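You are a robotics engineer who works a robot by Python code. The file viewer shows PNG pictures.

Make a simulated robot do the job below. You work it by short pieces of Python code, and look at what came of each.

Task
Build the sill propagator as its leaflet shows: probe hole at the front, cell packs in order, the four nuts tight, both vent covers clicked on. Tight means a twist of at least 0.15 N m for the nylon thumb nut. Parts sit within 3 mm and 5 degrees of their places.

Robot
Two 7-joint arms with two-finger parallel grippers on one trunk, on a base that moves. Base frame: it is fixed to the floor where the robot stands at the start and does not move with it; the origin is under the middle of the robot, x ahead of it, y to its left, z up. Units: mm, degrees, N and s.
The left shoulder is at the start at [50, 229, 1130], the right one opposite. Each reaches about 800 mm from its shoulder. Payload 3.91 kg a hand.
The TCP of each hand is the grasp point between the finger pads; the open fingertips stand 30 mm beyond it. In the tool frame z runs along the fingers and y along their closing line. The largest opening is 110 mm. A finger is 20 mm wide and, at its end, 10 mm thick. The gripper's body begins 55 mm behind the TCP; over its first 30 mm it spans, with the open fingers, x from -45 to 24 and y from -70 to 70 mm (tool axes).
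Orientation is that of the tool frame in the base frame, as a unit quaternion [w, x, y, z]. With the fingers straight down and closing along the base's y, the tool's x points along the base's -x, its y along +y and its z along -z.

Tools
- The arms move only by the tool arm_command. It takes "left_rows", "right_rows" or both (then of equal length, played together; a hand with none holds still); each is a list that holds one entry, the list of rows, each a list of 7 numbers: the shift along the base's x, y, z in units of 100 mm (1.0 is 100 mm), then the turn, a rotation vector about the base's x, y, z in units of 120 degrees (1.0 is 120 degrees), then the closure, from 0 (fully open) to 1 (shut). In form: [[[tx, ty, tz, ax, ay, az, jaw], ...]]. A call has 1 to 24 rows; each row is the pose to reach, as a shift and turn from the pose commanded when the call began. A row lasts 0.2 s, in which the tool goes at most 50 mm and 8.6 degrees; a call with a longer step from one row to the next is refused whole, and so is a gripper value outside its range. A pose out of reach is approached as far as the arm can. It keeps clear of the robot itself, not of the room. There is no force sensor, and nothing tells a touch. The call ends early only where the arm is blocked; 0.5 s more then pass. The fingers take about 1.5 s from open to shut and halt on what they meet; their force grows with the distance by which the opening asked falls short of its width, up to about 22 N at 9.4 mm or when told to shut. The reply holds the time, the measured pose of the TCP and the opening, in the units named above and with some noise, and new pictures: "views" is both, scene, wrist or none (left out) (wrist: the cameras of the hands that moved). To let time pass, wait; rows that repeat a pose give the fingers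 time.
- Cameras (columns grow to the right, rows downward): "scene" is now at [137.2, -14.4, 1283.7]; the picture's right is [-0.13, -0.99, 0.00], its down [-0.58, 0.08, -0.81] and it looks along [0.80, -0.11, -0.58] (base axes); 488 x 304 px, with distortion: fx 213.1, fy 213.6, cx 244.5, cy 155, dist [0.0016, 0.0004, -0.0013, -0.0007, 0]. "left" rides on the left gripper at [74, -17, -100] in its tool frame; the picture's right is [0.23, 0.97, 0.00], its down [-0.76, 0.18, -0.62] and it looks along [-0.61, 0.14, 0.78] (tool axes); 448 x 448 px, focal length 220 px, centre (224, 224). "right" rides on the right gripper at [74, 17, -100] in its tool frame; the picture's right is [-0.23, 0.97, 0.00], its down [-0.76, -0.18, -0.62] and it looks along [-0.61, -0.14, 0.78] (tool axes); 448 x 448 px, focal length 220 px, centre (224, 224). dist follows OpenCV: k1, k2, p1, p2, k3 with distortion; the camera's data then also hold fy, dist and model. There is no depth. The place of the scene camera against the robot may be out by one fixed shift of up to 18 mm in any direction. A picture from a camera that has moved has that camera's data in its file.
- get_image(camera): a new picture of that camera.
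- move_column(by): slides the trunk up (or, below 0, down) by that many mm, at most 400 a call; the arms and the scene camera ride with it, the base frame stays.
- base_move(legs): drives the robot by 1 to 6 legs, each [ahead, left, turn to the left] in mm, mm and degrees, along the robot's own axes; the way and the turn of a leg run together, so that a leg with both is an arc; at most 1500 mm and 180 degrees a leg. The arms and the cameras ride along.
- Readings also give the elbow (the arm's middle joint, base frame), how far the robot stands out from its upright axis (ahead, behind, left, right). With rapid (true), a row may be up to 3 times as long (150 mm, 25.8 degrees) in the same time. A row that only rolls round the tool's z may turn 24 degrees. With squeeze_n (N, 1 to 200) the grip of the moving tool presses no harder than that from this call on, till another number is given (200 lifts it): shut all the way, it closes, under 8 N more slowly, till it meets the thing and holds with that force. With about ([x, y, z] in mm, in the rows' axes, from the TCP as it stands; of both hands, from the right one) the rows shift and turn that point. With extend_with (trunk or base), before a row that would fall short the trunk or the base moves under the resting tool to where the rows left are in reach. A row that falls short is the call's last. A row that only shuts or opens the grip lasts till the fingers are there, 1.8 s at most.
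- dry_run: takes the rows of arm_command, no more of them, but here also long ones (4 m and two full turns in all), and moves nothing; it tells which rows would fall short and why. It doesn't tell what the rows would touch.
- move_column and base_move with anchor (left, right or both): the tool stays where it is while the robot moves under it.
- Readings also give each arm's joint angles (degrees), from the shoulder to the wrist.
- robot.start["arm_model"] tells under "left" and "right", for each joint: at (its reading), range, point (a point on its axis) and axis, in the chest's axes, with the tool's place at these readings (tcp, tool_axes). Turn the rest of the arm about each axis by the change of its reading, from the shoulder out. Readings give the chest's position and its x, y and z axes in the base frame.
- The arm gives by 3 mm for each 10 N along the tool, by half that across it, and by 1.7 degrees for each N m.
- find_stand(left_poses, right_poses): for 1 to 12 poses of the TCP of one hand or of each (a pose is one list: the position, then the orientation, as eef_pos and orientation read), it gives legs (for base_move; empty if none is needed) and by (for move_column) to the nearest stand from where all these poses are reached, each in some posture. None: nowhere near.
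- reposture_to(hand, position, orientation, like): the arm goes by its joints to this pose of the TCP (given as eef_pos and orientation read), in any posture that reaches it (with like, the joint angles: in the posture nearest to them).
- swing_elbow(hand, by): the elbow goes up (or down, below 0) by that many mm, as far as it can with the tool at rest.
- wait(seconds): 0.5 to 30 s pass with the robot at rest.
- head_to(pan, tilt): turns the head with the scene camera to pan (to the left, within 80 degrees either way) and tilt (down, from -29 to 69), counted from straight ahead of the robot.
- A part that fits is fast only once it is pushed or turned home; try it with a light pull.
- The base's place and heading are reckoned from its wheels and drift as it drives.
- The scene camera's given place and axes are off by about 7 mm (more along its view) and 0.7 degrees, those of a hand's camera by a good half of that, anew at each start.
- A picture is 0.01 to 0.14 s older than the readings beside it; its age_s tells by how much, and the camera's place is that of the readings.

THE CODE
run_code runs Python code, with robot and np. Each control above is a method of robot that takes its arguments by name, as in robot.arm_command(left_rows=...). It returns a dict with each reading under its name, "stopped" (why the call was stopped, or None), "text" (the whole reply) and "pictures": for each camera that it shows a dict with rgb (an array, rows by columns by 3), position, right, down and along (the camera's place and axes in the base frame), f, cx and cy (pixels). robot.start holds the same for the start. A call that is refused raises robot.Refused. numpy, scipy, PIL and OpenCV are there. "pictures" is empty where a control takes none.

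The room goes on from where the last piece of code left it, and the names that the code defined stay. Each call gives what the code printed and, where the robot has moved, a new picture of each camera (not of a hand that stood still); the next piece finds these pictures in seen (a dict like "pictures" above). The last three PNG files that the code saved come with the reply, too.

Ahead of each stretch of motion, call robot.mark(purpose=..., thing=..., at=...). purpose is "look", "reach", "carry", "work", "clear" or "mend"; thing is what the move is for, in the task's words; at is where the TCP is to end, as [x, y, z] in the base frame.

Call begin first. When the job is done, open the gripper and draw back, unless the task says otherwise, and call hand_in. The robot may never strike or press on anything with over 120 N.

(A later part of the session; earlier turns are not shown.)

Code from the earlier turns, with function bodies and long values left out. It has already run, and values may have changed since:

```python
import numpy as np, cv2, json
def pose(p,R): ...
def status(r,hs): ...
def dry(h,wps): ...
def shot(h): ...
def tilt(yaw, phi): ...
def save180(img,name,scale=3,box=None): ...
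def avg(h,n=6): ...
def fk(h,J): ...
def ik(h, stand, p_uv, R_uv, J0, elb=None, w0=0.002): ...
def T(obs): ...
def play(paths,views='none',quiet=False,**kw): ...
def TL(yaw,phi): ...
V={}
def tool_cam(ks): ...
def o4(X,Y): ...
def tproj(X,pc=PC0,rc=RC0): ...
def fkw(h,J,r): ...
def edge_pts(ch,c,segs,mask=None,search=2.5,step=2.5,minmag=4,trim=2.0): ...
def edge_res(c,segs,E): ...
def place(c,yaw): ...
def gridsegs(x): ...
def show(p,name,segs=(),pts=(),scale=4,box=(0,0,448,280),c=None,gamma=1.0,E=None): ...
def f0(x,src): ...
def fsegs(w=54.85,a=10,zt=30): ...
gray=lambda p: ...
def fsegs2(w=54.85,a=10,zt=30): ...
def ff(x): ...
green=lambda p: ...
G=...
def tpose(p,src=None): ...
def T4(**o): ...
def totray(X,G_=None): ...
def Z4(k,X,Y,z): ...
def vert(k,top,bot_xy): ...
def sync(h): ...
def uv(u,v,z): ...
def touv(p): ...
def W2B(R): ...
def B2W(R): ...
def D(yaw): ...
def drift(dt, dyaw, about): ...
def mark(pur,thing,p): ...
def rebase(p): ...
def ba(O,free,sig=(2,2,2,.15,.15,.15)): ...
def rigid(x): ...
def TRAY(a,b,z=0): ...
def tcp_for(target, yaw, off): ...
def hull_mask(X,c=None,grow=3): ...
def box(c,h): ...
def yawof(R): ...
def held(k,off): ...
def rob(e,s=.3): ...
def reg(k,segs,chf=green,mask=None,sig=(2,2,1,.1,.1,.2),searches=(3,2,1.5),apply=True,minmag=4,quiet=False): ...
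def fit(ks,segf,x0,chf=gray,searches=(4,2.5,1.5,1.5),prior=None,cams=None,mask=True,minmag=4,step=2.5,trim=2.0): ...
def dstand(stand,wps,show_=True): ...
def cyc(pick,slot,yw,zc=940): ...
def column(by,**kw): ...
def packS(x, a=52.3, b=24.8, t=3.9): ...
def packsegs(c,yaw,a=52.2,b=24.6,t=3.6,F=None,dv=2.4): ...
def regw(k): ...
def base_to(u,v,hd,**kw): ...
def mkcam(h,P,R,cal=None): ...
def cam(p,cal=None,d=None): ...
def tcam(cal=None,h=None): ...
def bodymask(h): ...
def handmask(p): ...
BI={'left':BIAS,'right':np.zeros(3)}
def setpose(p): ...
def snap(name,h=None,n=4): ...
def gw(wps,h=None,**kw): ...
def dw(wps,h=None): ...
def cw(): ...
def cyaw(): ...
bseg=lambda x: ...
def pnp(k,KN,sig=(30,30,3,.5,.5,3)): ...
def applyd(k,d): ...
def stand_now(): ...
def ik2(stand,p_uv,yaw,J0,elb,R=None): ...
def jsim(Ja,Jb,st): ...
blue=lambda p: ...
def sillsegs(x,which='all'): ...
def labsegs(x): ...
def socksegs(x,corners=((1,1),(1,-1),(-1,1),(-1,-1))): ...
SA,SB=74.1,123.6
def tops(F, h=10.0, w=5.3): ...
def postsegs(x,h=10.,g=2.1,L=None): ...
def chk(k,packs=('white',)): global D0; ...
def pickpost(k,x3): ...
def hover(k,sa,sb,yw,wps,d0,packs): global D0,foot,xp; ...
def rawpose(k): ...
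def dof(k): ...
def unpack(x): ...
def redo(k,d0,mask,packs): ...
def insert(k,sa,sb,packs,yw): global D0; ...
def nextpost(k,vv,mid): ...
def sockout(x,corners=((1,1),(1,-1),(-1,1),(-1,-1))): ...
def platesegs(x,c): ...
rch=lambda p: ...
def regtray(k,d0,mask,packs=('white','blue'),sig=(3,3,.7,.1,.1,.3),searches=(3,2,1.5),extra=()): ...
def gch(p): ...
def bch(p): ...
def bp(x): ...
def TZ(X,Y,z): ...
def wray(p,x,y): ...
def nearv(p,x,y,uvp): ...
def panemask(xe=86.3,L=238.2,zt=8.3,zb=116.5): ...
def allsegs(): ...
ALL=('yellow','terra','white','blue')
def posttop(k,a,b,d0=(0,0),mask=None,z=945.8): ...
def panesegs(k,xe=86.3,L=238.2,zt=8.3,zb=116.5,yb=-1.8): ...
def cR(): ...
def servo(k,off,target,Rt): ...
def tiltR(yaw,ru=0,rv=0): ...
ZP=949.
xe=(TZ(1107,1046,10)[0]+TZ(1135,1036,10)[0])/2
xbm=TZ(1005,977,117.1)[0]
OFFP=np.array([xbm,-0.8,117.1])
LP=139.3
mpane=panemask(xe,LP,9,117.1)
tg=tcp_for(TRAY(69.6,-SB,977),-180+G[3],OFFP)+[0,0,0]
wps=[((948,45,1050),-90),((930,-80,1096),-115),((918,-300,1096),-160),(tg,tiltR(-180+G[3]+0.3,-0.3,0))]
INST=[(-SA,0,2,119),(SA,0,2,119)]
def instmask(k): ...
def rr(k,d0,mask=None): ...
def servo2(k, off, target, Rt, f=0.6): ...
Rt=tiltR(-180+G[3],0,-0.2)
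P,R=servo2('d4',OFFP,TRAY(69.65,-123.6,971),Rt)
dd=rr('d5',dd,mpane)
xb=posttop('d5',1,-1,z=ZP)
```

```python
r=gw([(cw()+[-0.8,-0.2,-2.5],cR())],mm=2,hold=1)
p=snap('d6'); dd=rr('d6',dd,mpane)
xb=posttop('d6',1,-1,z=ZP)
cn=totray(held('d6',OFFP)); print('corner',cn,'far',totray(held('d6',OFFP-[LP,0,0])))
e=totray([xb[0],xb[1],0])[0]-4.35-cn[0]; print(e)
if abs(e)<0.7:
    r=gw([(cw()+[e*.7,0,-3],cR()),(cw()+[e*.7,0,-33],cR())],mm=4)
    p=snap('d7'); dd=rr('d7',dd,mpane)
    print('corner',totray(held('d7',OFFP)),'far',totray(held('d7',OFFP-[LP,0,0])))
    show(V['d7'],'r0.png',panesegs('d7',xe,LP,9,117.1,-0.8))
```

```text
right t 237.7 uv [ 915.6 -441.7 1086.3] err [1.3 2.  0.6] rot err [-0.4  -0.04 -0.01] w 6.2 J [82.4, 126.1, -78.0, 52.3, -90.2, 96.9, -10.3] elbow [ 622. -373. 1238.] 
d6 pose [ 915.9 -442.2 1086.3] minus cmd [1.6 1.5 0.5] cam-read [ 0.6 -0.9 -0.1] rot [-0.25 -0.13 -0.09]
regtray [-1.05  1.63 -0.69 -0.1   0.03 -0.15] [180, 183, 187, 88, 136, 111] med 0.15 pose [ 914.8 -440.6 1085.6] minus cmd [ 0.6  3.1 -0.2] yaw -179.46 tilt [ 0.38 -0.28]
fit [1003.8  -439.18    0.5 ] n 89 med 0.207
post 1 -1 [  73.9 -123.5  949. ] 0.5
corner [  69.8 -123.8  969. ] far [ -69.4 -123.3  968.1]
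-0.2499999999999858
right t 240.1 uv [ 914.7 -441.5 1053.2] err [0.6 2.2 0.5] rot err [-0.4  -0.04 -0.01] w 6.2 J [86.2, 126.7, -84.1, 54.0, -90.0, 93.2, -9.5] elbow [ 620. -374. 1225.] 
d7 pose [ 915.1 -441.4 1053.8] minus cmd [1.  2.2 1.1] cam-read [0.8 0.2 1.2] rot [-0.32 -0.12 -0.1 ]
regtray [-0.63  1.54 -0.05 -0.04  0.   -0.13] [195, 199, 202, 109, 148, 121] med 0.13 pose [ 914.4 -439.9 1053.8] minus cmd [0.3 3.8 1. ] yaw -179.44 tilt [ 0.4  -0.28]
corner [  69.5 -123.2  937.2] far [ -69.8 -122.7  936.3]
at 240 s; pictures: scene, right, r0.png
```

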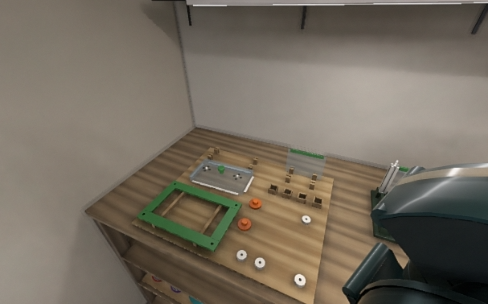

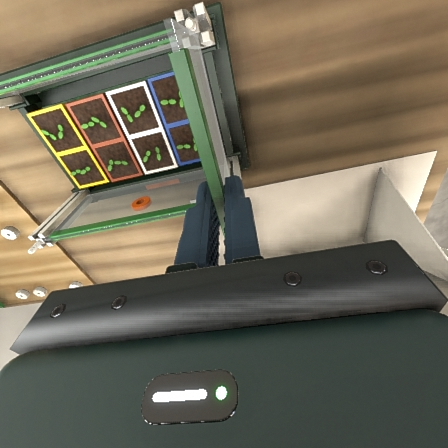

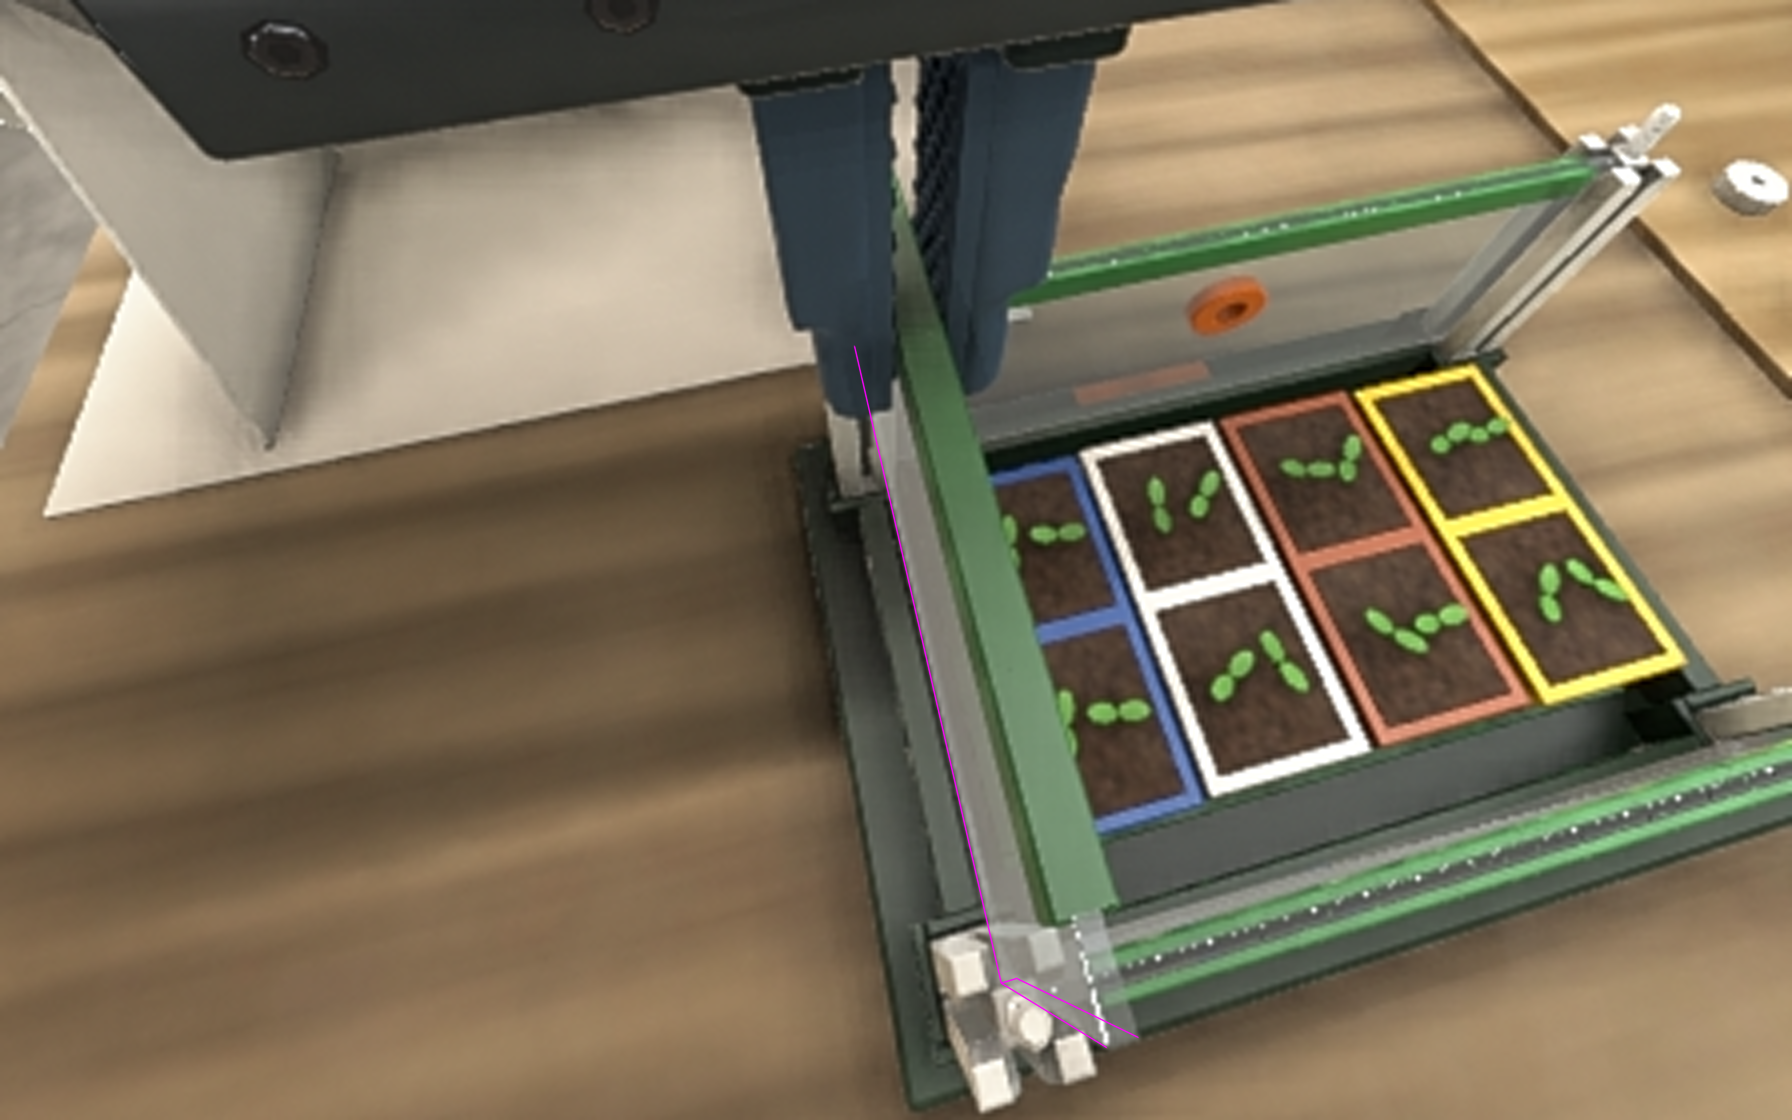

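```python
c0=cw()
r=gw([(c0+[0,-0.3,-89],cR())],mm=12)
r=gw([(c0+[0,-0.3,-99.5],cR())],mm=3)
p=snap('d8'); dd=rr('d8',dd,mpane)
print('corner',totray(held('d8',OFFP)),'far',totray(held('d8',OFFP-[LP,0,0])))
show(V['d8'],'r0.png',panesegs('d8',xe,LP,9,117.1,-0.8))
```

```text
right t 242.2 uv [ 915.2 -441.8  964.3] err [1.1 2.2 0.6] rot err [-0.17 -0.05 -0.01] w 6.2 J [97.8, 126.4, -100.2, 52.4, -91.4, 83.7, -10.4] elbow [ 622. -373. 1183.] 
right t 243.4 uv [ 914.8 -442.2  955.1] err [0.7 1.8 1.9] rot err [-0.39  0.08 -0.01] w 6.2 J [98.8, 126.1, -102.0, 51.9, -91.4, 82.6, -10.5] elbow [ 623. -369. 1184.] 
d8 pose [ 914.7 -442.5  955. ] minus cmd [0.6 1.4 1.7] cam-read [-0.3 -0.7 -0.3] rot [-0.4  -0.   -0.05]
regtray [-0.06  1.5   1.56  0.03 -0.02 -0.14] [155, 263, 278, 213, 105, 58] med 0.12 pose [ 914.6 -441.   956.5] minus cmd [0.5 2.9 3.3] yaw -179.4 tilt [ 0.3 -0.3]
corner [  69.5 -124.3  839.9] far [ -69.8 -123.9  839.1]
at 243 s; pictures: scene, right, r0.png
```

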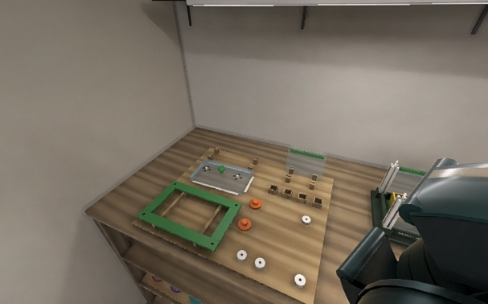

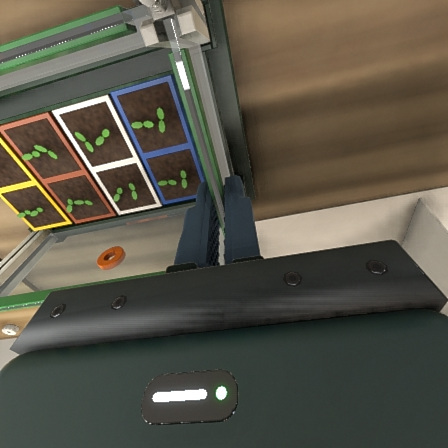

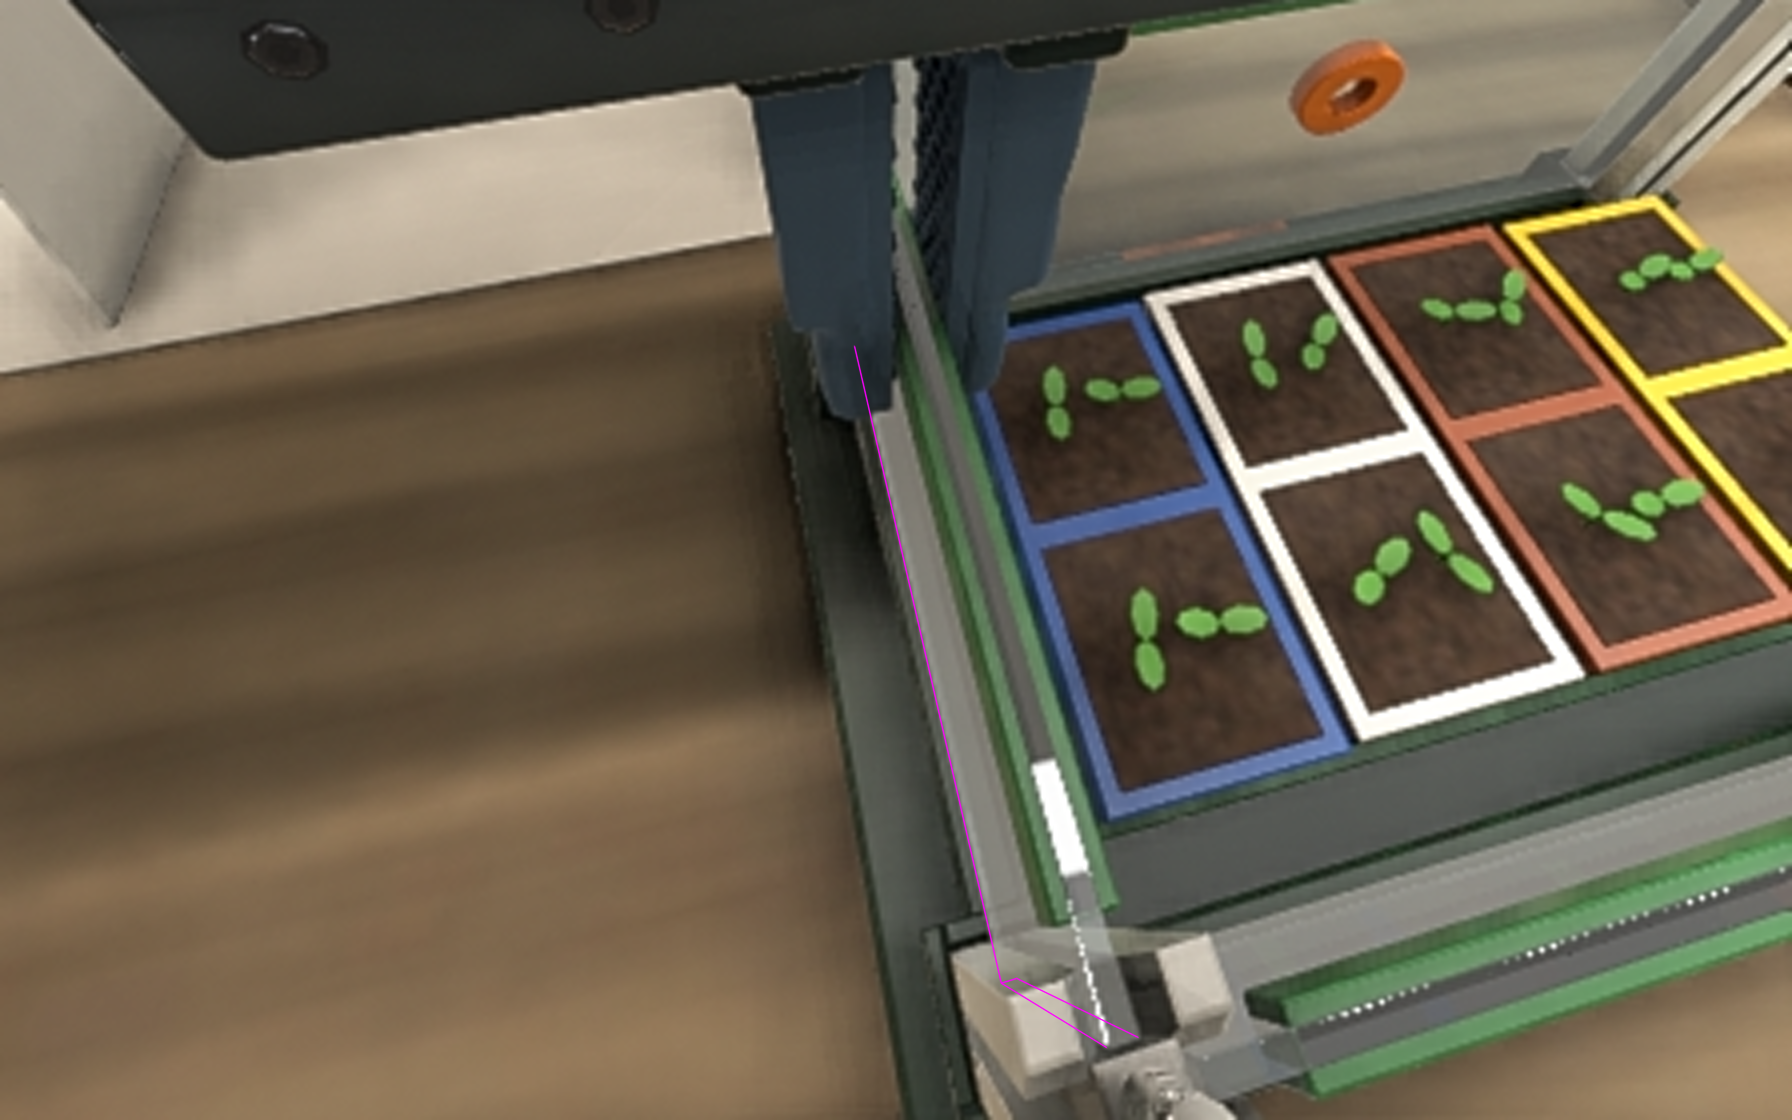

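```python
INST.append((0,-SB,69,2))
mark('clear','short pane',cw()+[0,0,60])
r=gw([(cw()+[0,0,2],cR(),0.72)],ease=False)
c0=cw()
r=gw([(c0+[0,0,58],cR())],mm=25)
mark('reach','short pane',(1012,62,925))
wps=[((925,-330,1022),-160),((965,-80,1010),-105),((1012,61,965),-90)]
print(dw(wps+[((1012.5,62,924),-90)]))
r=gw(wps)
p=snap('e1'); show(p,'r0.png')
```

```text
right t 244.2 uv [ 915.1 -443.7  955.1] err [ 1.   0.3 -0.1] rot err [ 0.18  0.16 -0.01] w 31.2 J [98.9, 126.0, -102.0, 51.5, -91.0, 83.0, -10.9] elbow [ 623. -369. 1184.] 
right t 245.5 uv [ 915.2 -443.1 1013.3] err [1.1 0.9 0.1] rot err [ 0.18  0.16 -0.01] w 31.2 J [91.9, 126.4, -91.2, 53.2, -91.0, 89.6, -10.1] elbow [ 623. -376. 1207.] 
every row is in reach
True
right t 249.3 uv [1012.8   63.2  965.6] err [0.8 2.2 0.6] rot err [ 0.32 -0.02 -0.02] w 31.2 J [83.7, 67.8, -93.7, 43.9, -84.6, 81.6, -50.3] elbow [ 768. -111. 1198.] 
e1 pose [1012.7   63.1  965.5] minus cmd [0.7 2.1 0.5] cam-read [-0.2 -0.2 -0.2] rot [ 0.32  0.1  -0.03]
at 249 s; pictures: scene, right, r0.png
```

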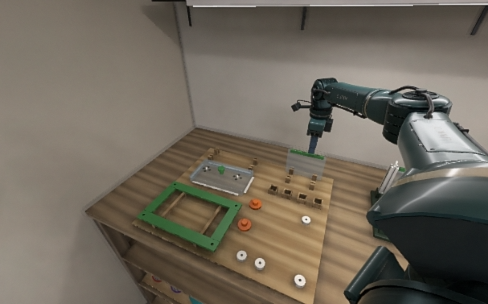

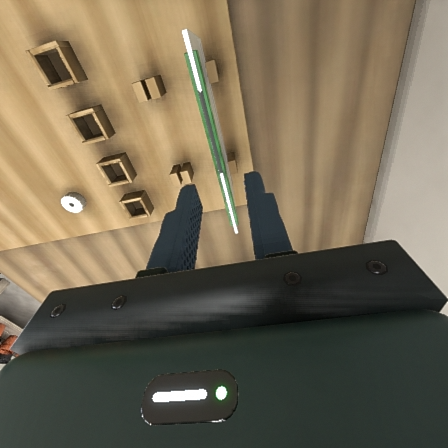

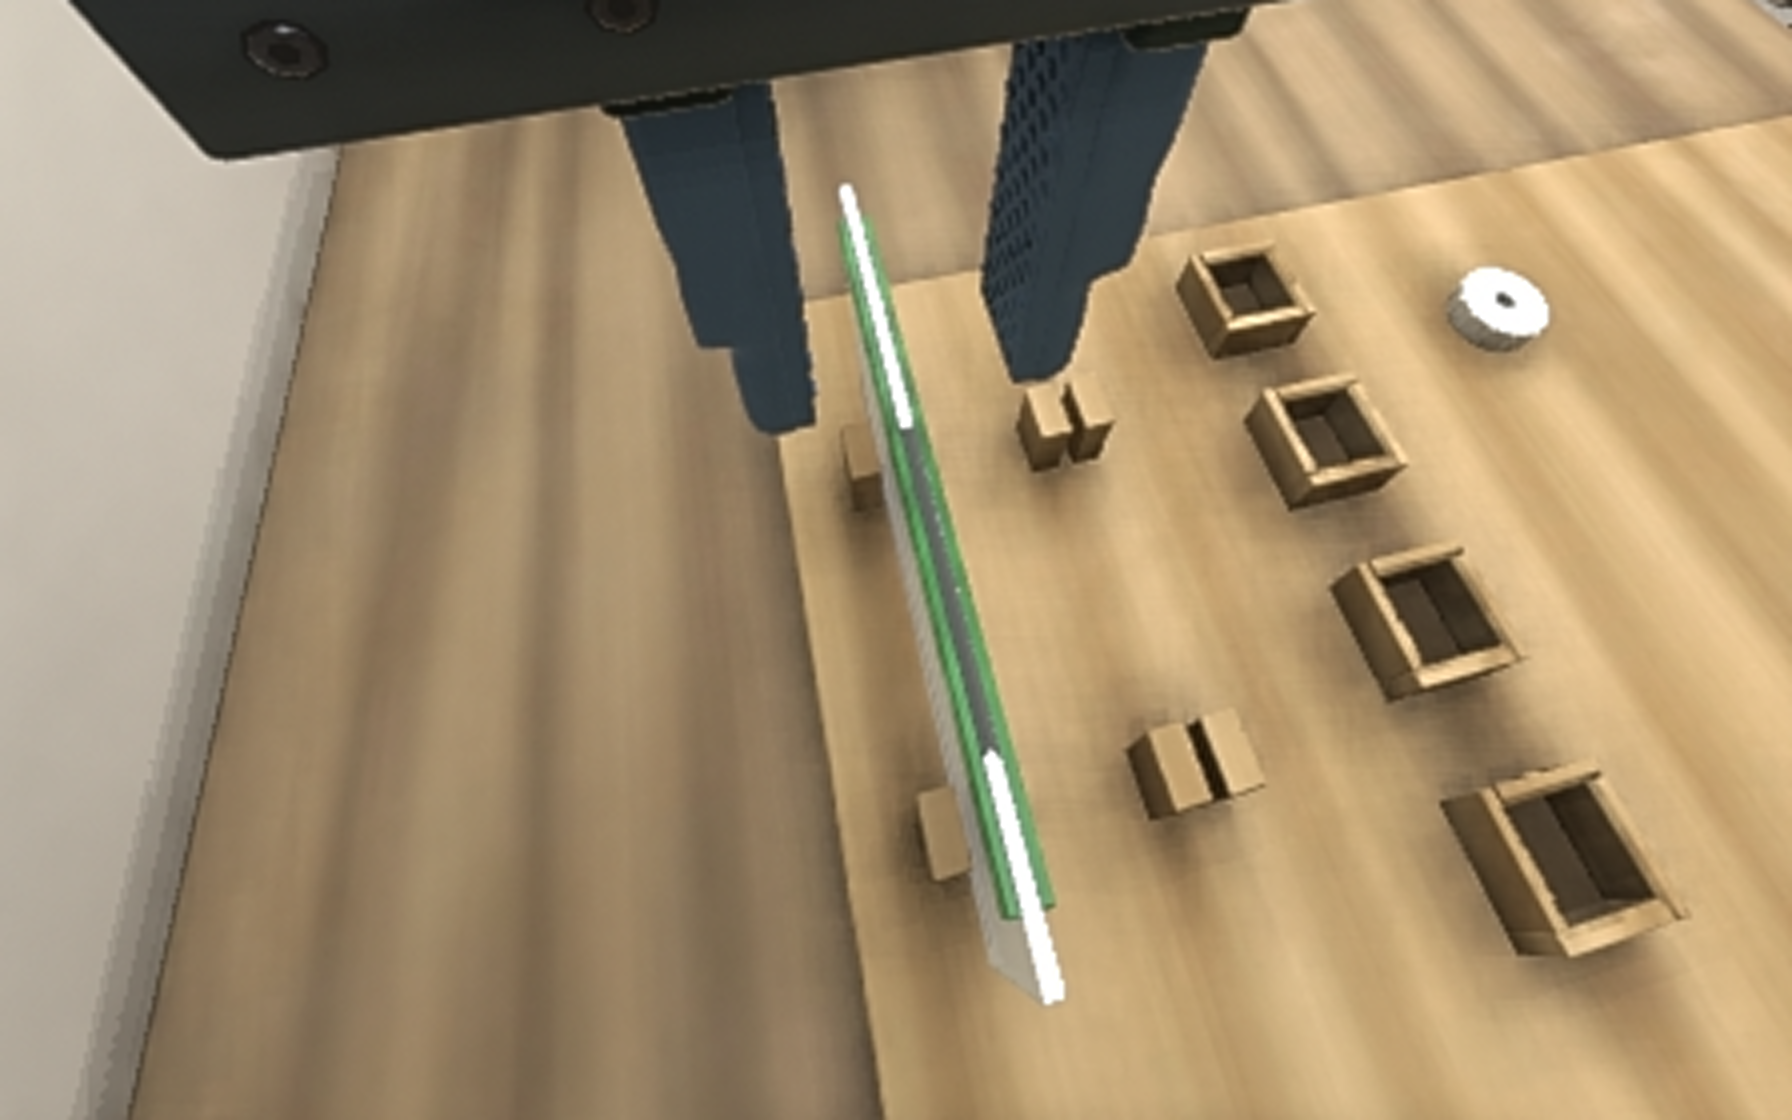

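```python
e0,e1=Z4('e1',1055,1000,915.5),Z4('e1',845,186,915.5); print(e0,e1)
yw=-90-np.degrees(np.arctan2(e0[0]-e1[0],e0[1]-e1[1])); print(yw)
tgt=e0+(e1-e0)*85/np.linalg.norm(e1-e0); tgt[2]=924; tgt[1]-=1.3; tgt[0]-=0.7
Rg=tiltR(yw+0.1,-0.3,0)
r=gw([(tgt+[0,0,20],Rg),(tgt,Rg)],mm=20)
r=gw([(cw(),cR(),1.0)],ease=False)
p=snap('e2')
mark('carry','short pane',TRAY(-15,SB,957))
r=gw([(tgt+[0,0,40],cR())],mm=20)
p=snap('e3'); show(p,'r0.png')
```

```text
[1012.5  147.4  915.5] [1012.7    8.   915.5]
-89.91779664246747
right t 250.5 uv [1013.    63.3  923.9] err [ 1.1  2.2 -0.1] rot err [ 0.13 -0.19 -0.2 ] w 31.2 J [77.7, 65.5, -93.7, 40.6, -82.3, 76.5, -51.6] elbow [ 769. -101. 1182.] 
right t 251.2 uv [1013.8   62.6  924.1] err [1.9 1.5 0.1] rot err [ 0.13 -0.19 -0.2 ] w 6.5 J [77.7, 65.5, -93.6, 40.6, -82.2, 76.5, -51.8] elbow [ 769. -101. 1182.] 
e2 pose [1013.3   62.6  923.7] minus cmd [ 1.4  1.5 -0.3] cam-read [-1.   0.2 -0.7] rot [ 0.07 -0.02 -0.35]
right t 252.4 uv [1012.3   64.8  963.8] err [ 0.4  3.7 -0.2] rot err [ 0.04 -0.27 -0.2 ] w 6.4 J [83.1, 68.1, -93.0, 44.8, -85.5, 81.6, -49.6] elbow [ 772. -114. 1196.] 
e3 pose [1012.1   64.1  963.6] minus cmd [ 0.2  3.  -0.4] cam-read [-0.4 -1.4 -0.4] rot [ 0.08 -0.18 -0.26]
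at 252 s; pictures: scene, right, r0.png
```

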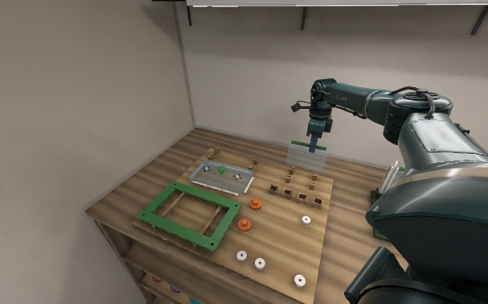

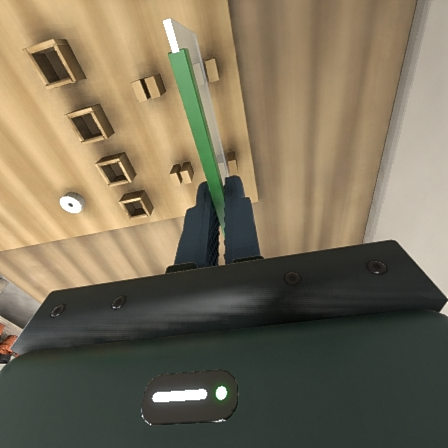

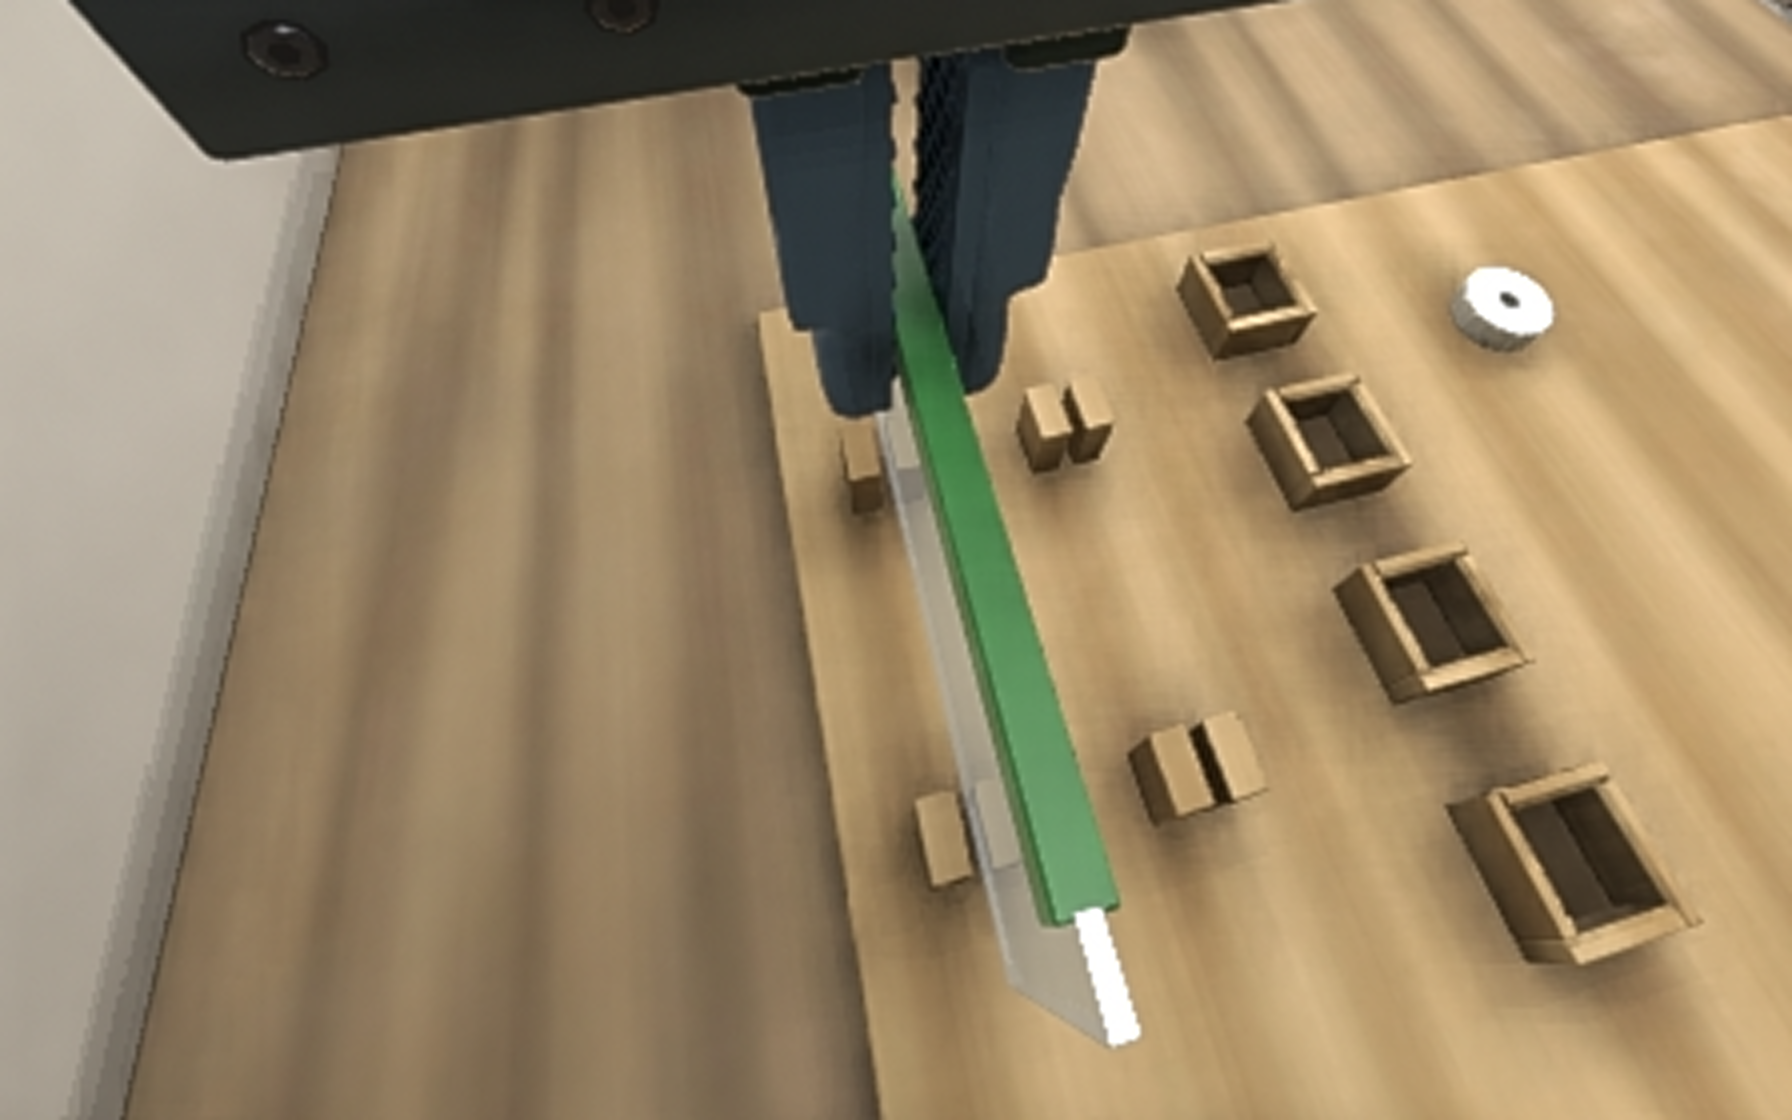

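```python
print(TZ(1111,1046,8.5),TZ(1139,1037,8.5),TZ(1009,983,116.2))
xe=(TZ(1111,1046,8.5)[0]+TZ(1139,1037,8.5)[0])/2; xbm=TZ(1009,983,116.2)[0]
OFFP=np.array([xbm,-1.0,116.2]); mpane=panemask(xe,LP,8,116.2)
tg=tcp_for(TRAY(69.6,SB,977),-180+G[3],OFFP)+[0,-2.5,0]; print(tg)
wps=[((985,30,1040),-100),((940,-70,1094),-140),(tg,tiltR(-180+G[3]+0.2,0,0))]
if dw(wps):
    r=gw(wps,mm=40)
    p=snap('e4'); dd=rr('e4',[0,0.5,-0.5],mpane); show(p,'r0.png',allsegs())
    xb=posttop('e4',1,1,z=ZP); xf=posttop('e4',-1,-1,z=ZP)
    print('corner',totray(held('e4',OFFP)),'far',totray(held('e4',OFFP-[LP,0,0])))
    show(V['e4'],'r1.png',tops(place([xb[0],xb[1],ZP],xb[2]),10.28,5.67)+panesegs('e4',xe,LP,8,116.2,-1.0),scale=16,box=(160,0,230,60))
```

```text
[84.72  1.16  8.5 ] [84.73 -1.49  8.5 ] [ 85.03  -0.62 116.2 ]
[ 911.2308681  -196.72756751 1093.2       ]
every row is in reach
right t 255.9 uv [ 910.6 -194.6 1093.4] err [-0.6  2.1  0.2] rot err [-0.12 -0.11  0.06] w 6.2 J [87.5, 117.8, -76.0, 89.0, -89.1, 101.7, 34.5] elbow [ 663. -349. 1221.] 
e4 pose [ 911.  -195.2 1093.3] minus cmd [-0.2  1.5  0.1] cam-read [ 0.8 -1.2 -0.2] rot [ 0.01 -0.13 -0.12]
regtray [ 1.15 -1.84 -0.24  0.09  0.09 -0.23] [203, 211, 224, 232, 175, 13] med 0.1 pose [ 912.2 -197.  1093.1] minus cmd [ 0.9 -0.3 -0.1] yaw -179.41 tilt [0.04 0.09]
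fit [1000.94 -192.61    0.42] n 85 med 0.216
post 1 1 [ 74.3 123.  949. ] 0.4
fit [ 855.99 -441.79    0.74] n 4 med 0.03
post -1 -1 [ -73.9 -124.2  949. ] 0.7
corner [ 70.6 120.7 976.9] far [-68.7 121.1 976.8]
at 256 s; pictures: scene, right, r0.png, r1.png
```

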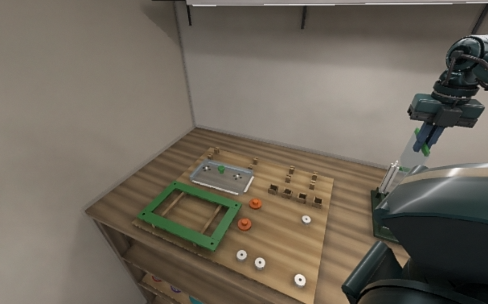

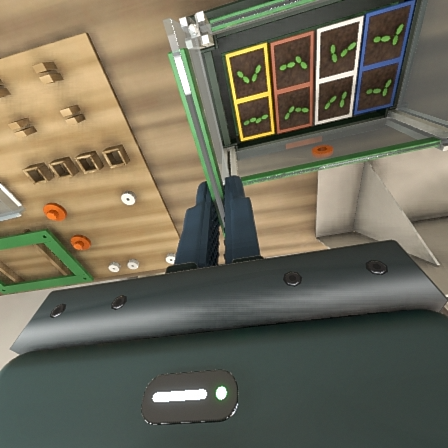

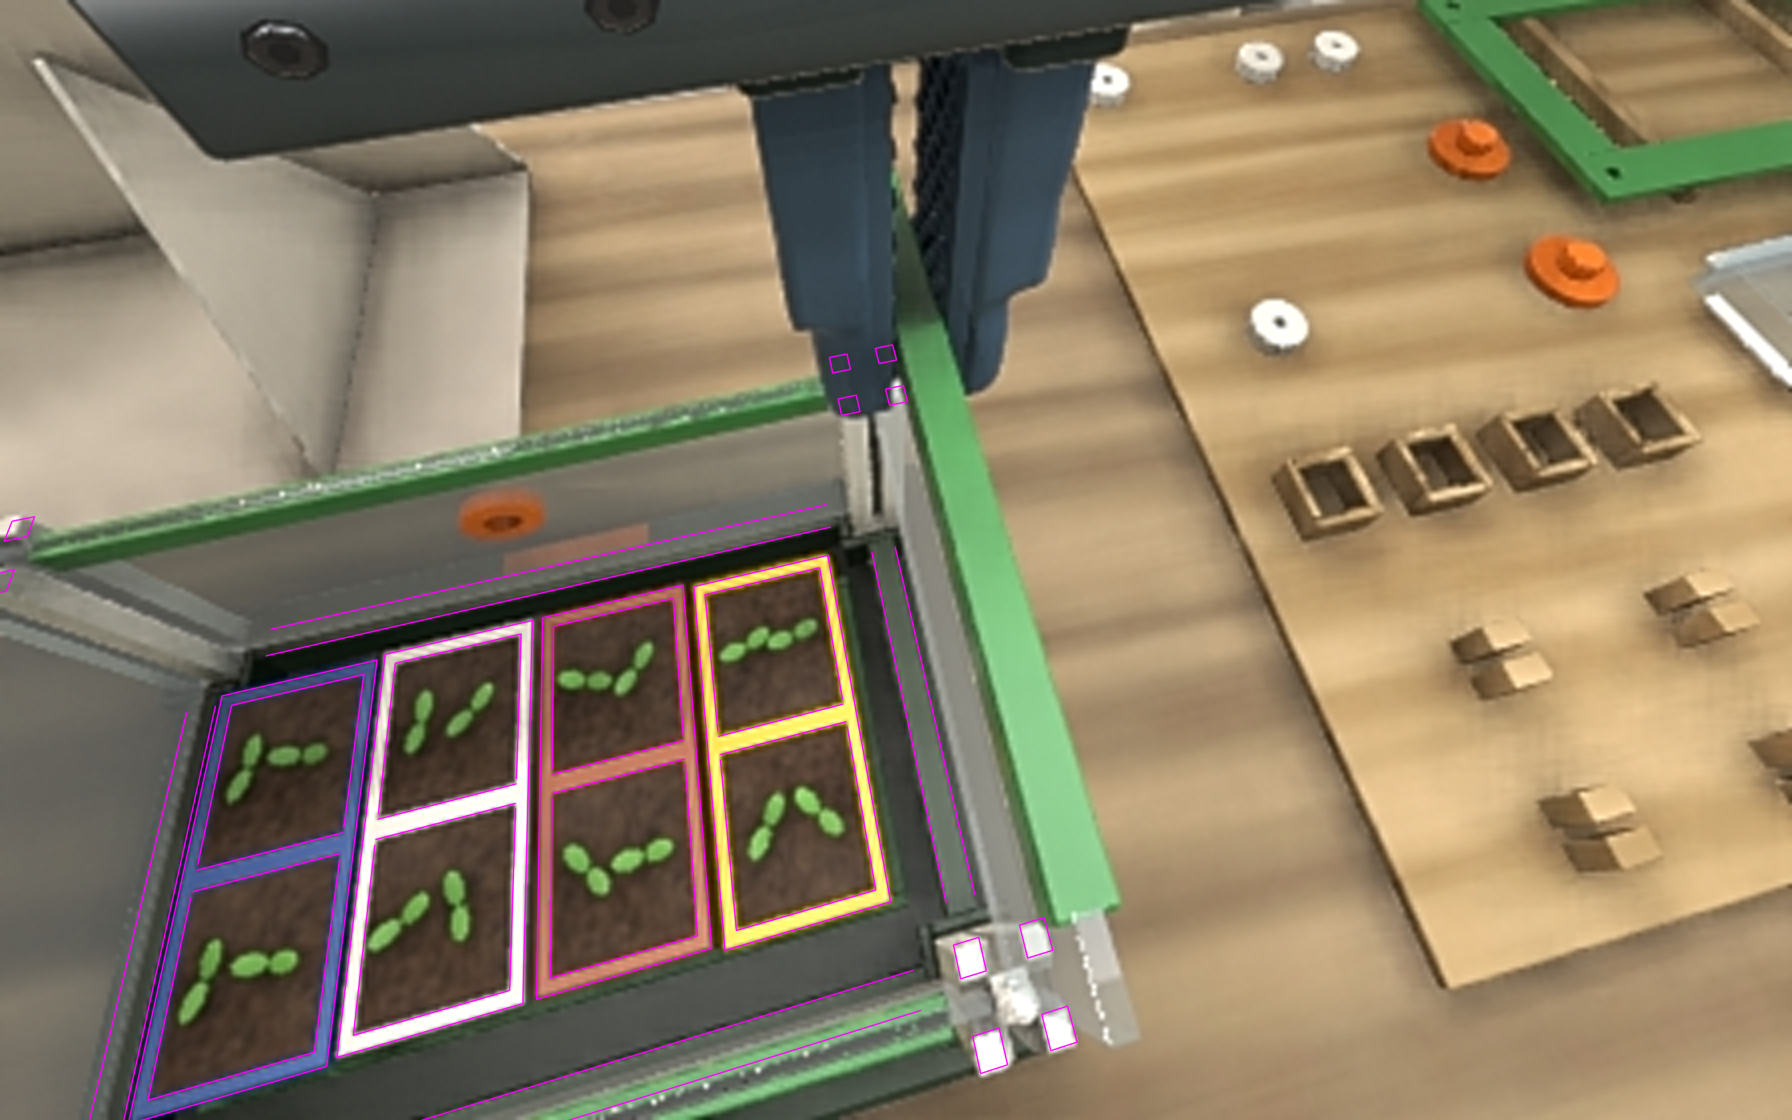

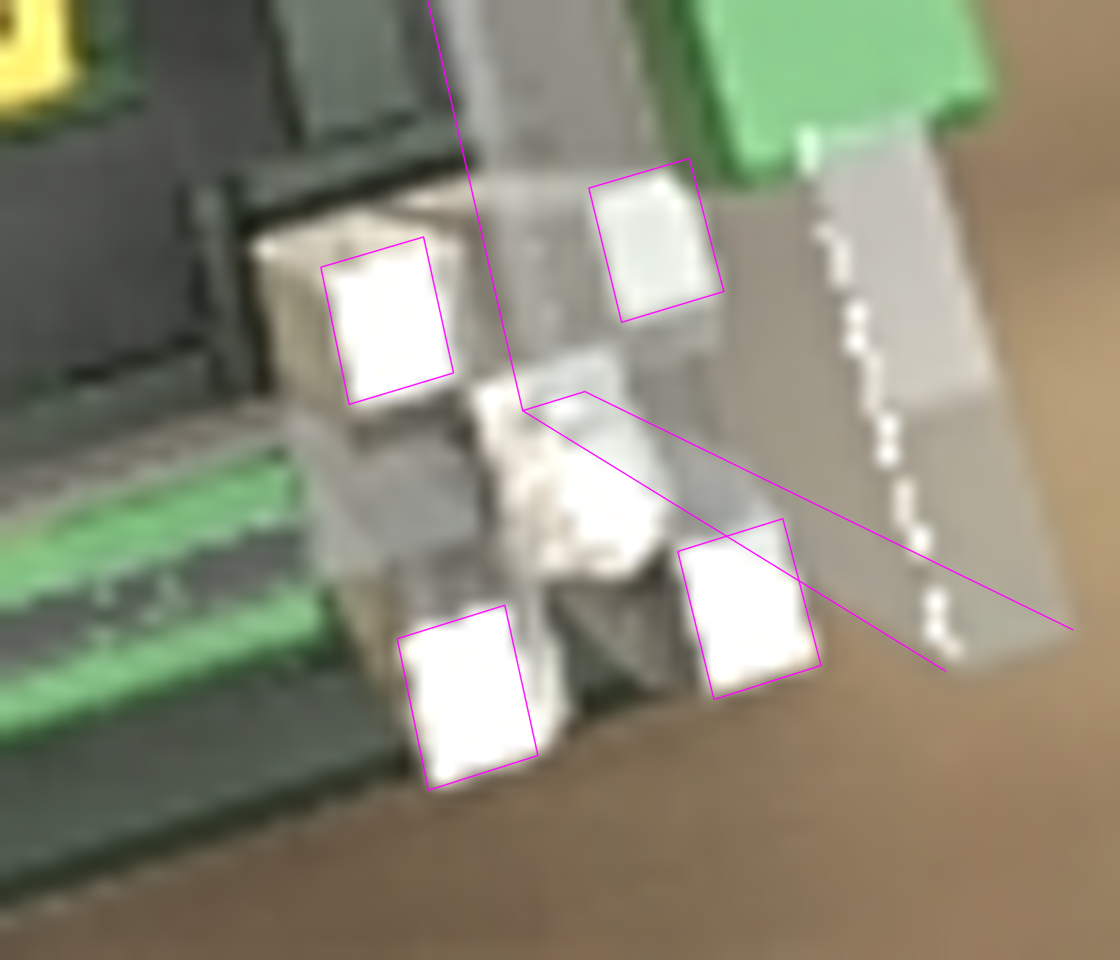

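```python
Rt=tiltR(-180+G[3],0,0.1)
P,R=servo2('e4',OFFP,TRAY(69.75,123.2,970),Rt,f=0.3); print(P-cw())
r=gw([(P,R)],mm=2.5,hold=2)
p=snap('e5'); dd=rr('e5',dd,mpane)
xb=posttop('e5',1,1,z=ZP)
cn=totray(held('e5',OFFP)); print('corner',cn,'far',totray(held('e5',OFFP-[LP,0,0])))
pt=totray([xb[0],xb[1],0]); e=pt[0]-4.45-cn[0]; e2=pt[1]-cn[1]; print(e,e2)
if abs(e)<0.7 and abs(e2)<2:
    r=gw([(cw()+[e*.7,e2*.7,-3],cR()),(cw()+[e*.7,e2*.7,-34],cR())],mm=4)
    p=snap('e6'); dd=rr('e6',dd,mpane)
    print('corner',totray(held('e6',OFFP)),'far',totray(held('e6',OFFP-[LP,0,0])))
    show(V['e6'],'r0.png',panesegs('e6',xe,LP,8,116.2,-1))
```

```text
[-0.63453973  2.87600283 -6.73048849]
right t 257.3 uv [ 912.2 -192.3 1087.7] err [1.6 1.6 1.2] rot err [-0.05 -0.26 -0.09] w 6.2 J [83.9, 118.2, -76.1, 89.4, -87.3, 98.5, 34.7] elbow [ 658. -347. 1231.] 
e5 pose [ 912.4 -192.7 1087.2] minus cmd [1.8 1.1 0.7] cam-read [ 0.5 -0.9 -1. ] rot [-0.08 -0.29 -0.21]
regtray [ 0.03 -1.81 -0.44  0.2   0.11 -0.23] [207, 217, 229, 239, 178, 12] med 0.1 pose [ 912.5 -194.6 1086.7] minus cmd [ 1.9 -0.7  0.3] yaw -179.35 tilt [0.04 0.03]
fit [1000.91 -192.58    0.54] n 91 med 0.221
post 1 1 [ 74.3 123.1 949. ] 0.5
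corner [ 70.9 123.2 970.6] far [-68.4 123.4 970.5]
-1.0500000000000114 -0.10000000000000853
at 257 s; pictures: scene, right
```

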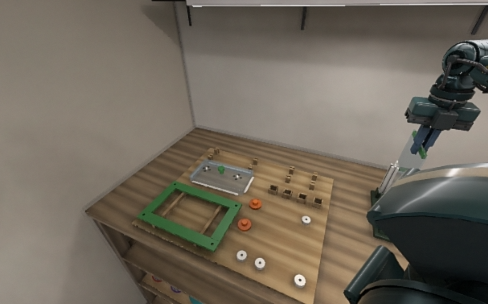

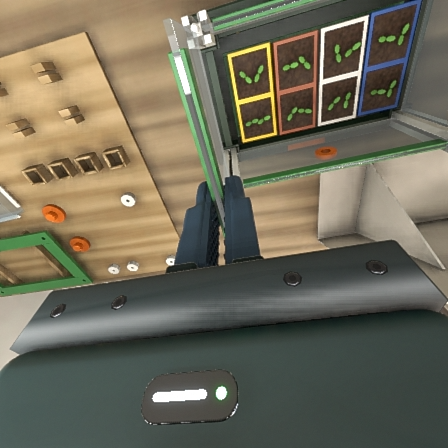

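```python
r=gw([(cw()+[-1.0,0,-1.5],cR())],mm=2,hold=1)
p=snap('e5'); dd=rr('e5',dd,mpane)
xb=posttop('e5',1,1,z=ZP)
cn=totray(held('e5',OFFP)); print('corner',cn,'far',totray(held('e5',OFFP-[LP,0,0])))
pt=totray([xb[0],xb[1],0]); e=pt[0]-4.45-cn[0]; e2=pt[1]-cn[1]; print(e,e2)
if abs(e)<0.7 and abs(e2)<2:
    r=gw([(cw()+[e*.7,e2*.7,-3],cR()),(cw()+[e*.7,e2*.7,-33],cR())],mm=4)
    p=snap('e6'); dd=rr('e6',dd,mpane)
    print('corner',totray(held('e6',OFFP)),'far',totray(held('e6',OFFP-[LP,0,0])))
    show(V['e6'],'r0.png',panesegs('e6',xe,LP,8,116.2,-1))
```

```text
right t 257.8 uv [ 910.4 -193.5 1086.3] err [0.8 0.3 1.3] rot err [-0.05 -0.26 -0.09] w 6.2 J [83.9, 118.4, -76.4, 89.7, -87.3, 98.3, 34.7] elbow [ 657. -352. 1230.] 
e5 pose [ 910.2 -193.9 1086.4] minus cmd [ 0.6 -0.1  1.4] cam-read [-0.3 -0.8  0.2] rot [-0.06 -0.22 -0.17]
regtray [ 1.31 -1.38 -0.84  0.18  0.06 -0.3 ] [209, 219, 233, 234, 176, 12] med 0.1 pose [ 911.5 -195.3 1085.5] minus cmd [ 1.9 -1.5  0.6] yaw -179.37 tilt [0.02 0.03]
fit [1000.93 -192.54    0.74] n 90 med 0.246
post 1 1 [ 74.3 123.1 949. ] 0.7
corner [ 69.9 122.4 969.4] far [-69.4 122.7 969.3]
-0.05000000000001137 0.6999999999999886
right t 260.1 uv [ 909.8 -191.4 1053.2] err [0.2 2.  1.2] rot err [-0.05 -0.26 -0.09] w 6.2 J [83.6, 119.0, -82.2, 90.8, -87.0, 92.1, 35.1] elbow [ 655. -351. 1231.] 
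e6 pose [ 909.9 -191.1 1052.4] minus cmd [0.3 2.3 0.4] cam-read [ 0.2  0.6 -1.6] rot [-0.02 -0.18 -0.26]
regtray [ 1.17 -2.53  0.46  0.13 -0.   -0.18] [230, 242, 258, 236, 166, 7] med 0.1 pose [ 911.1 -193.6 1052.9] minus cmd [ 1.5 -0.2  0.9] yaw -179.34 tilt [0.04 0.02]
corner [ 69.5 124.1 936.7] far [-69.8 124.4 936.6]
at 260 s; pictures: scene, right, r0.png
```

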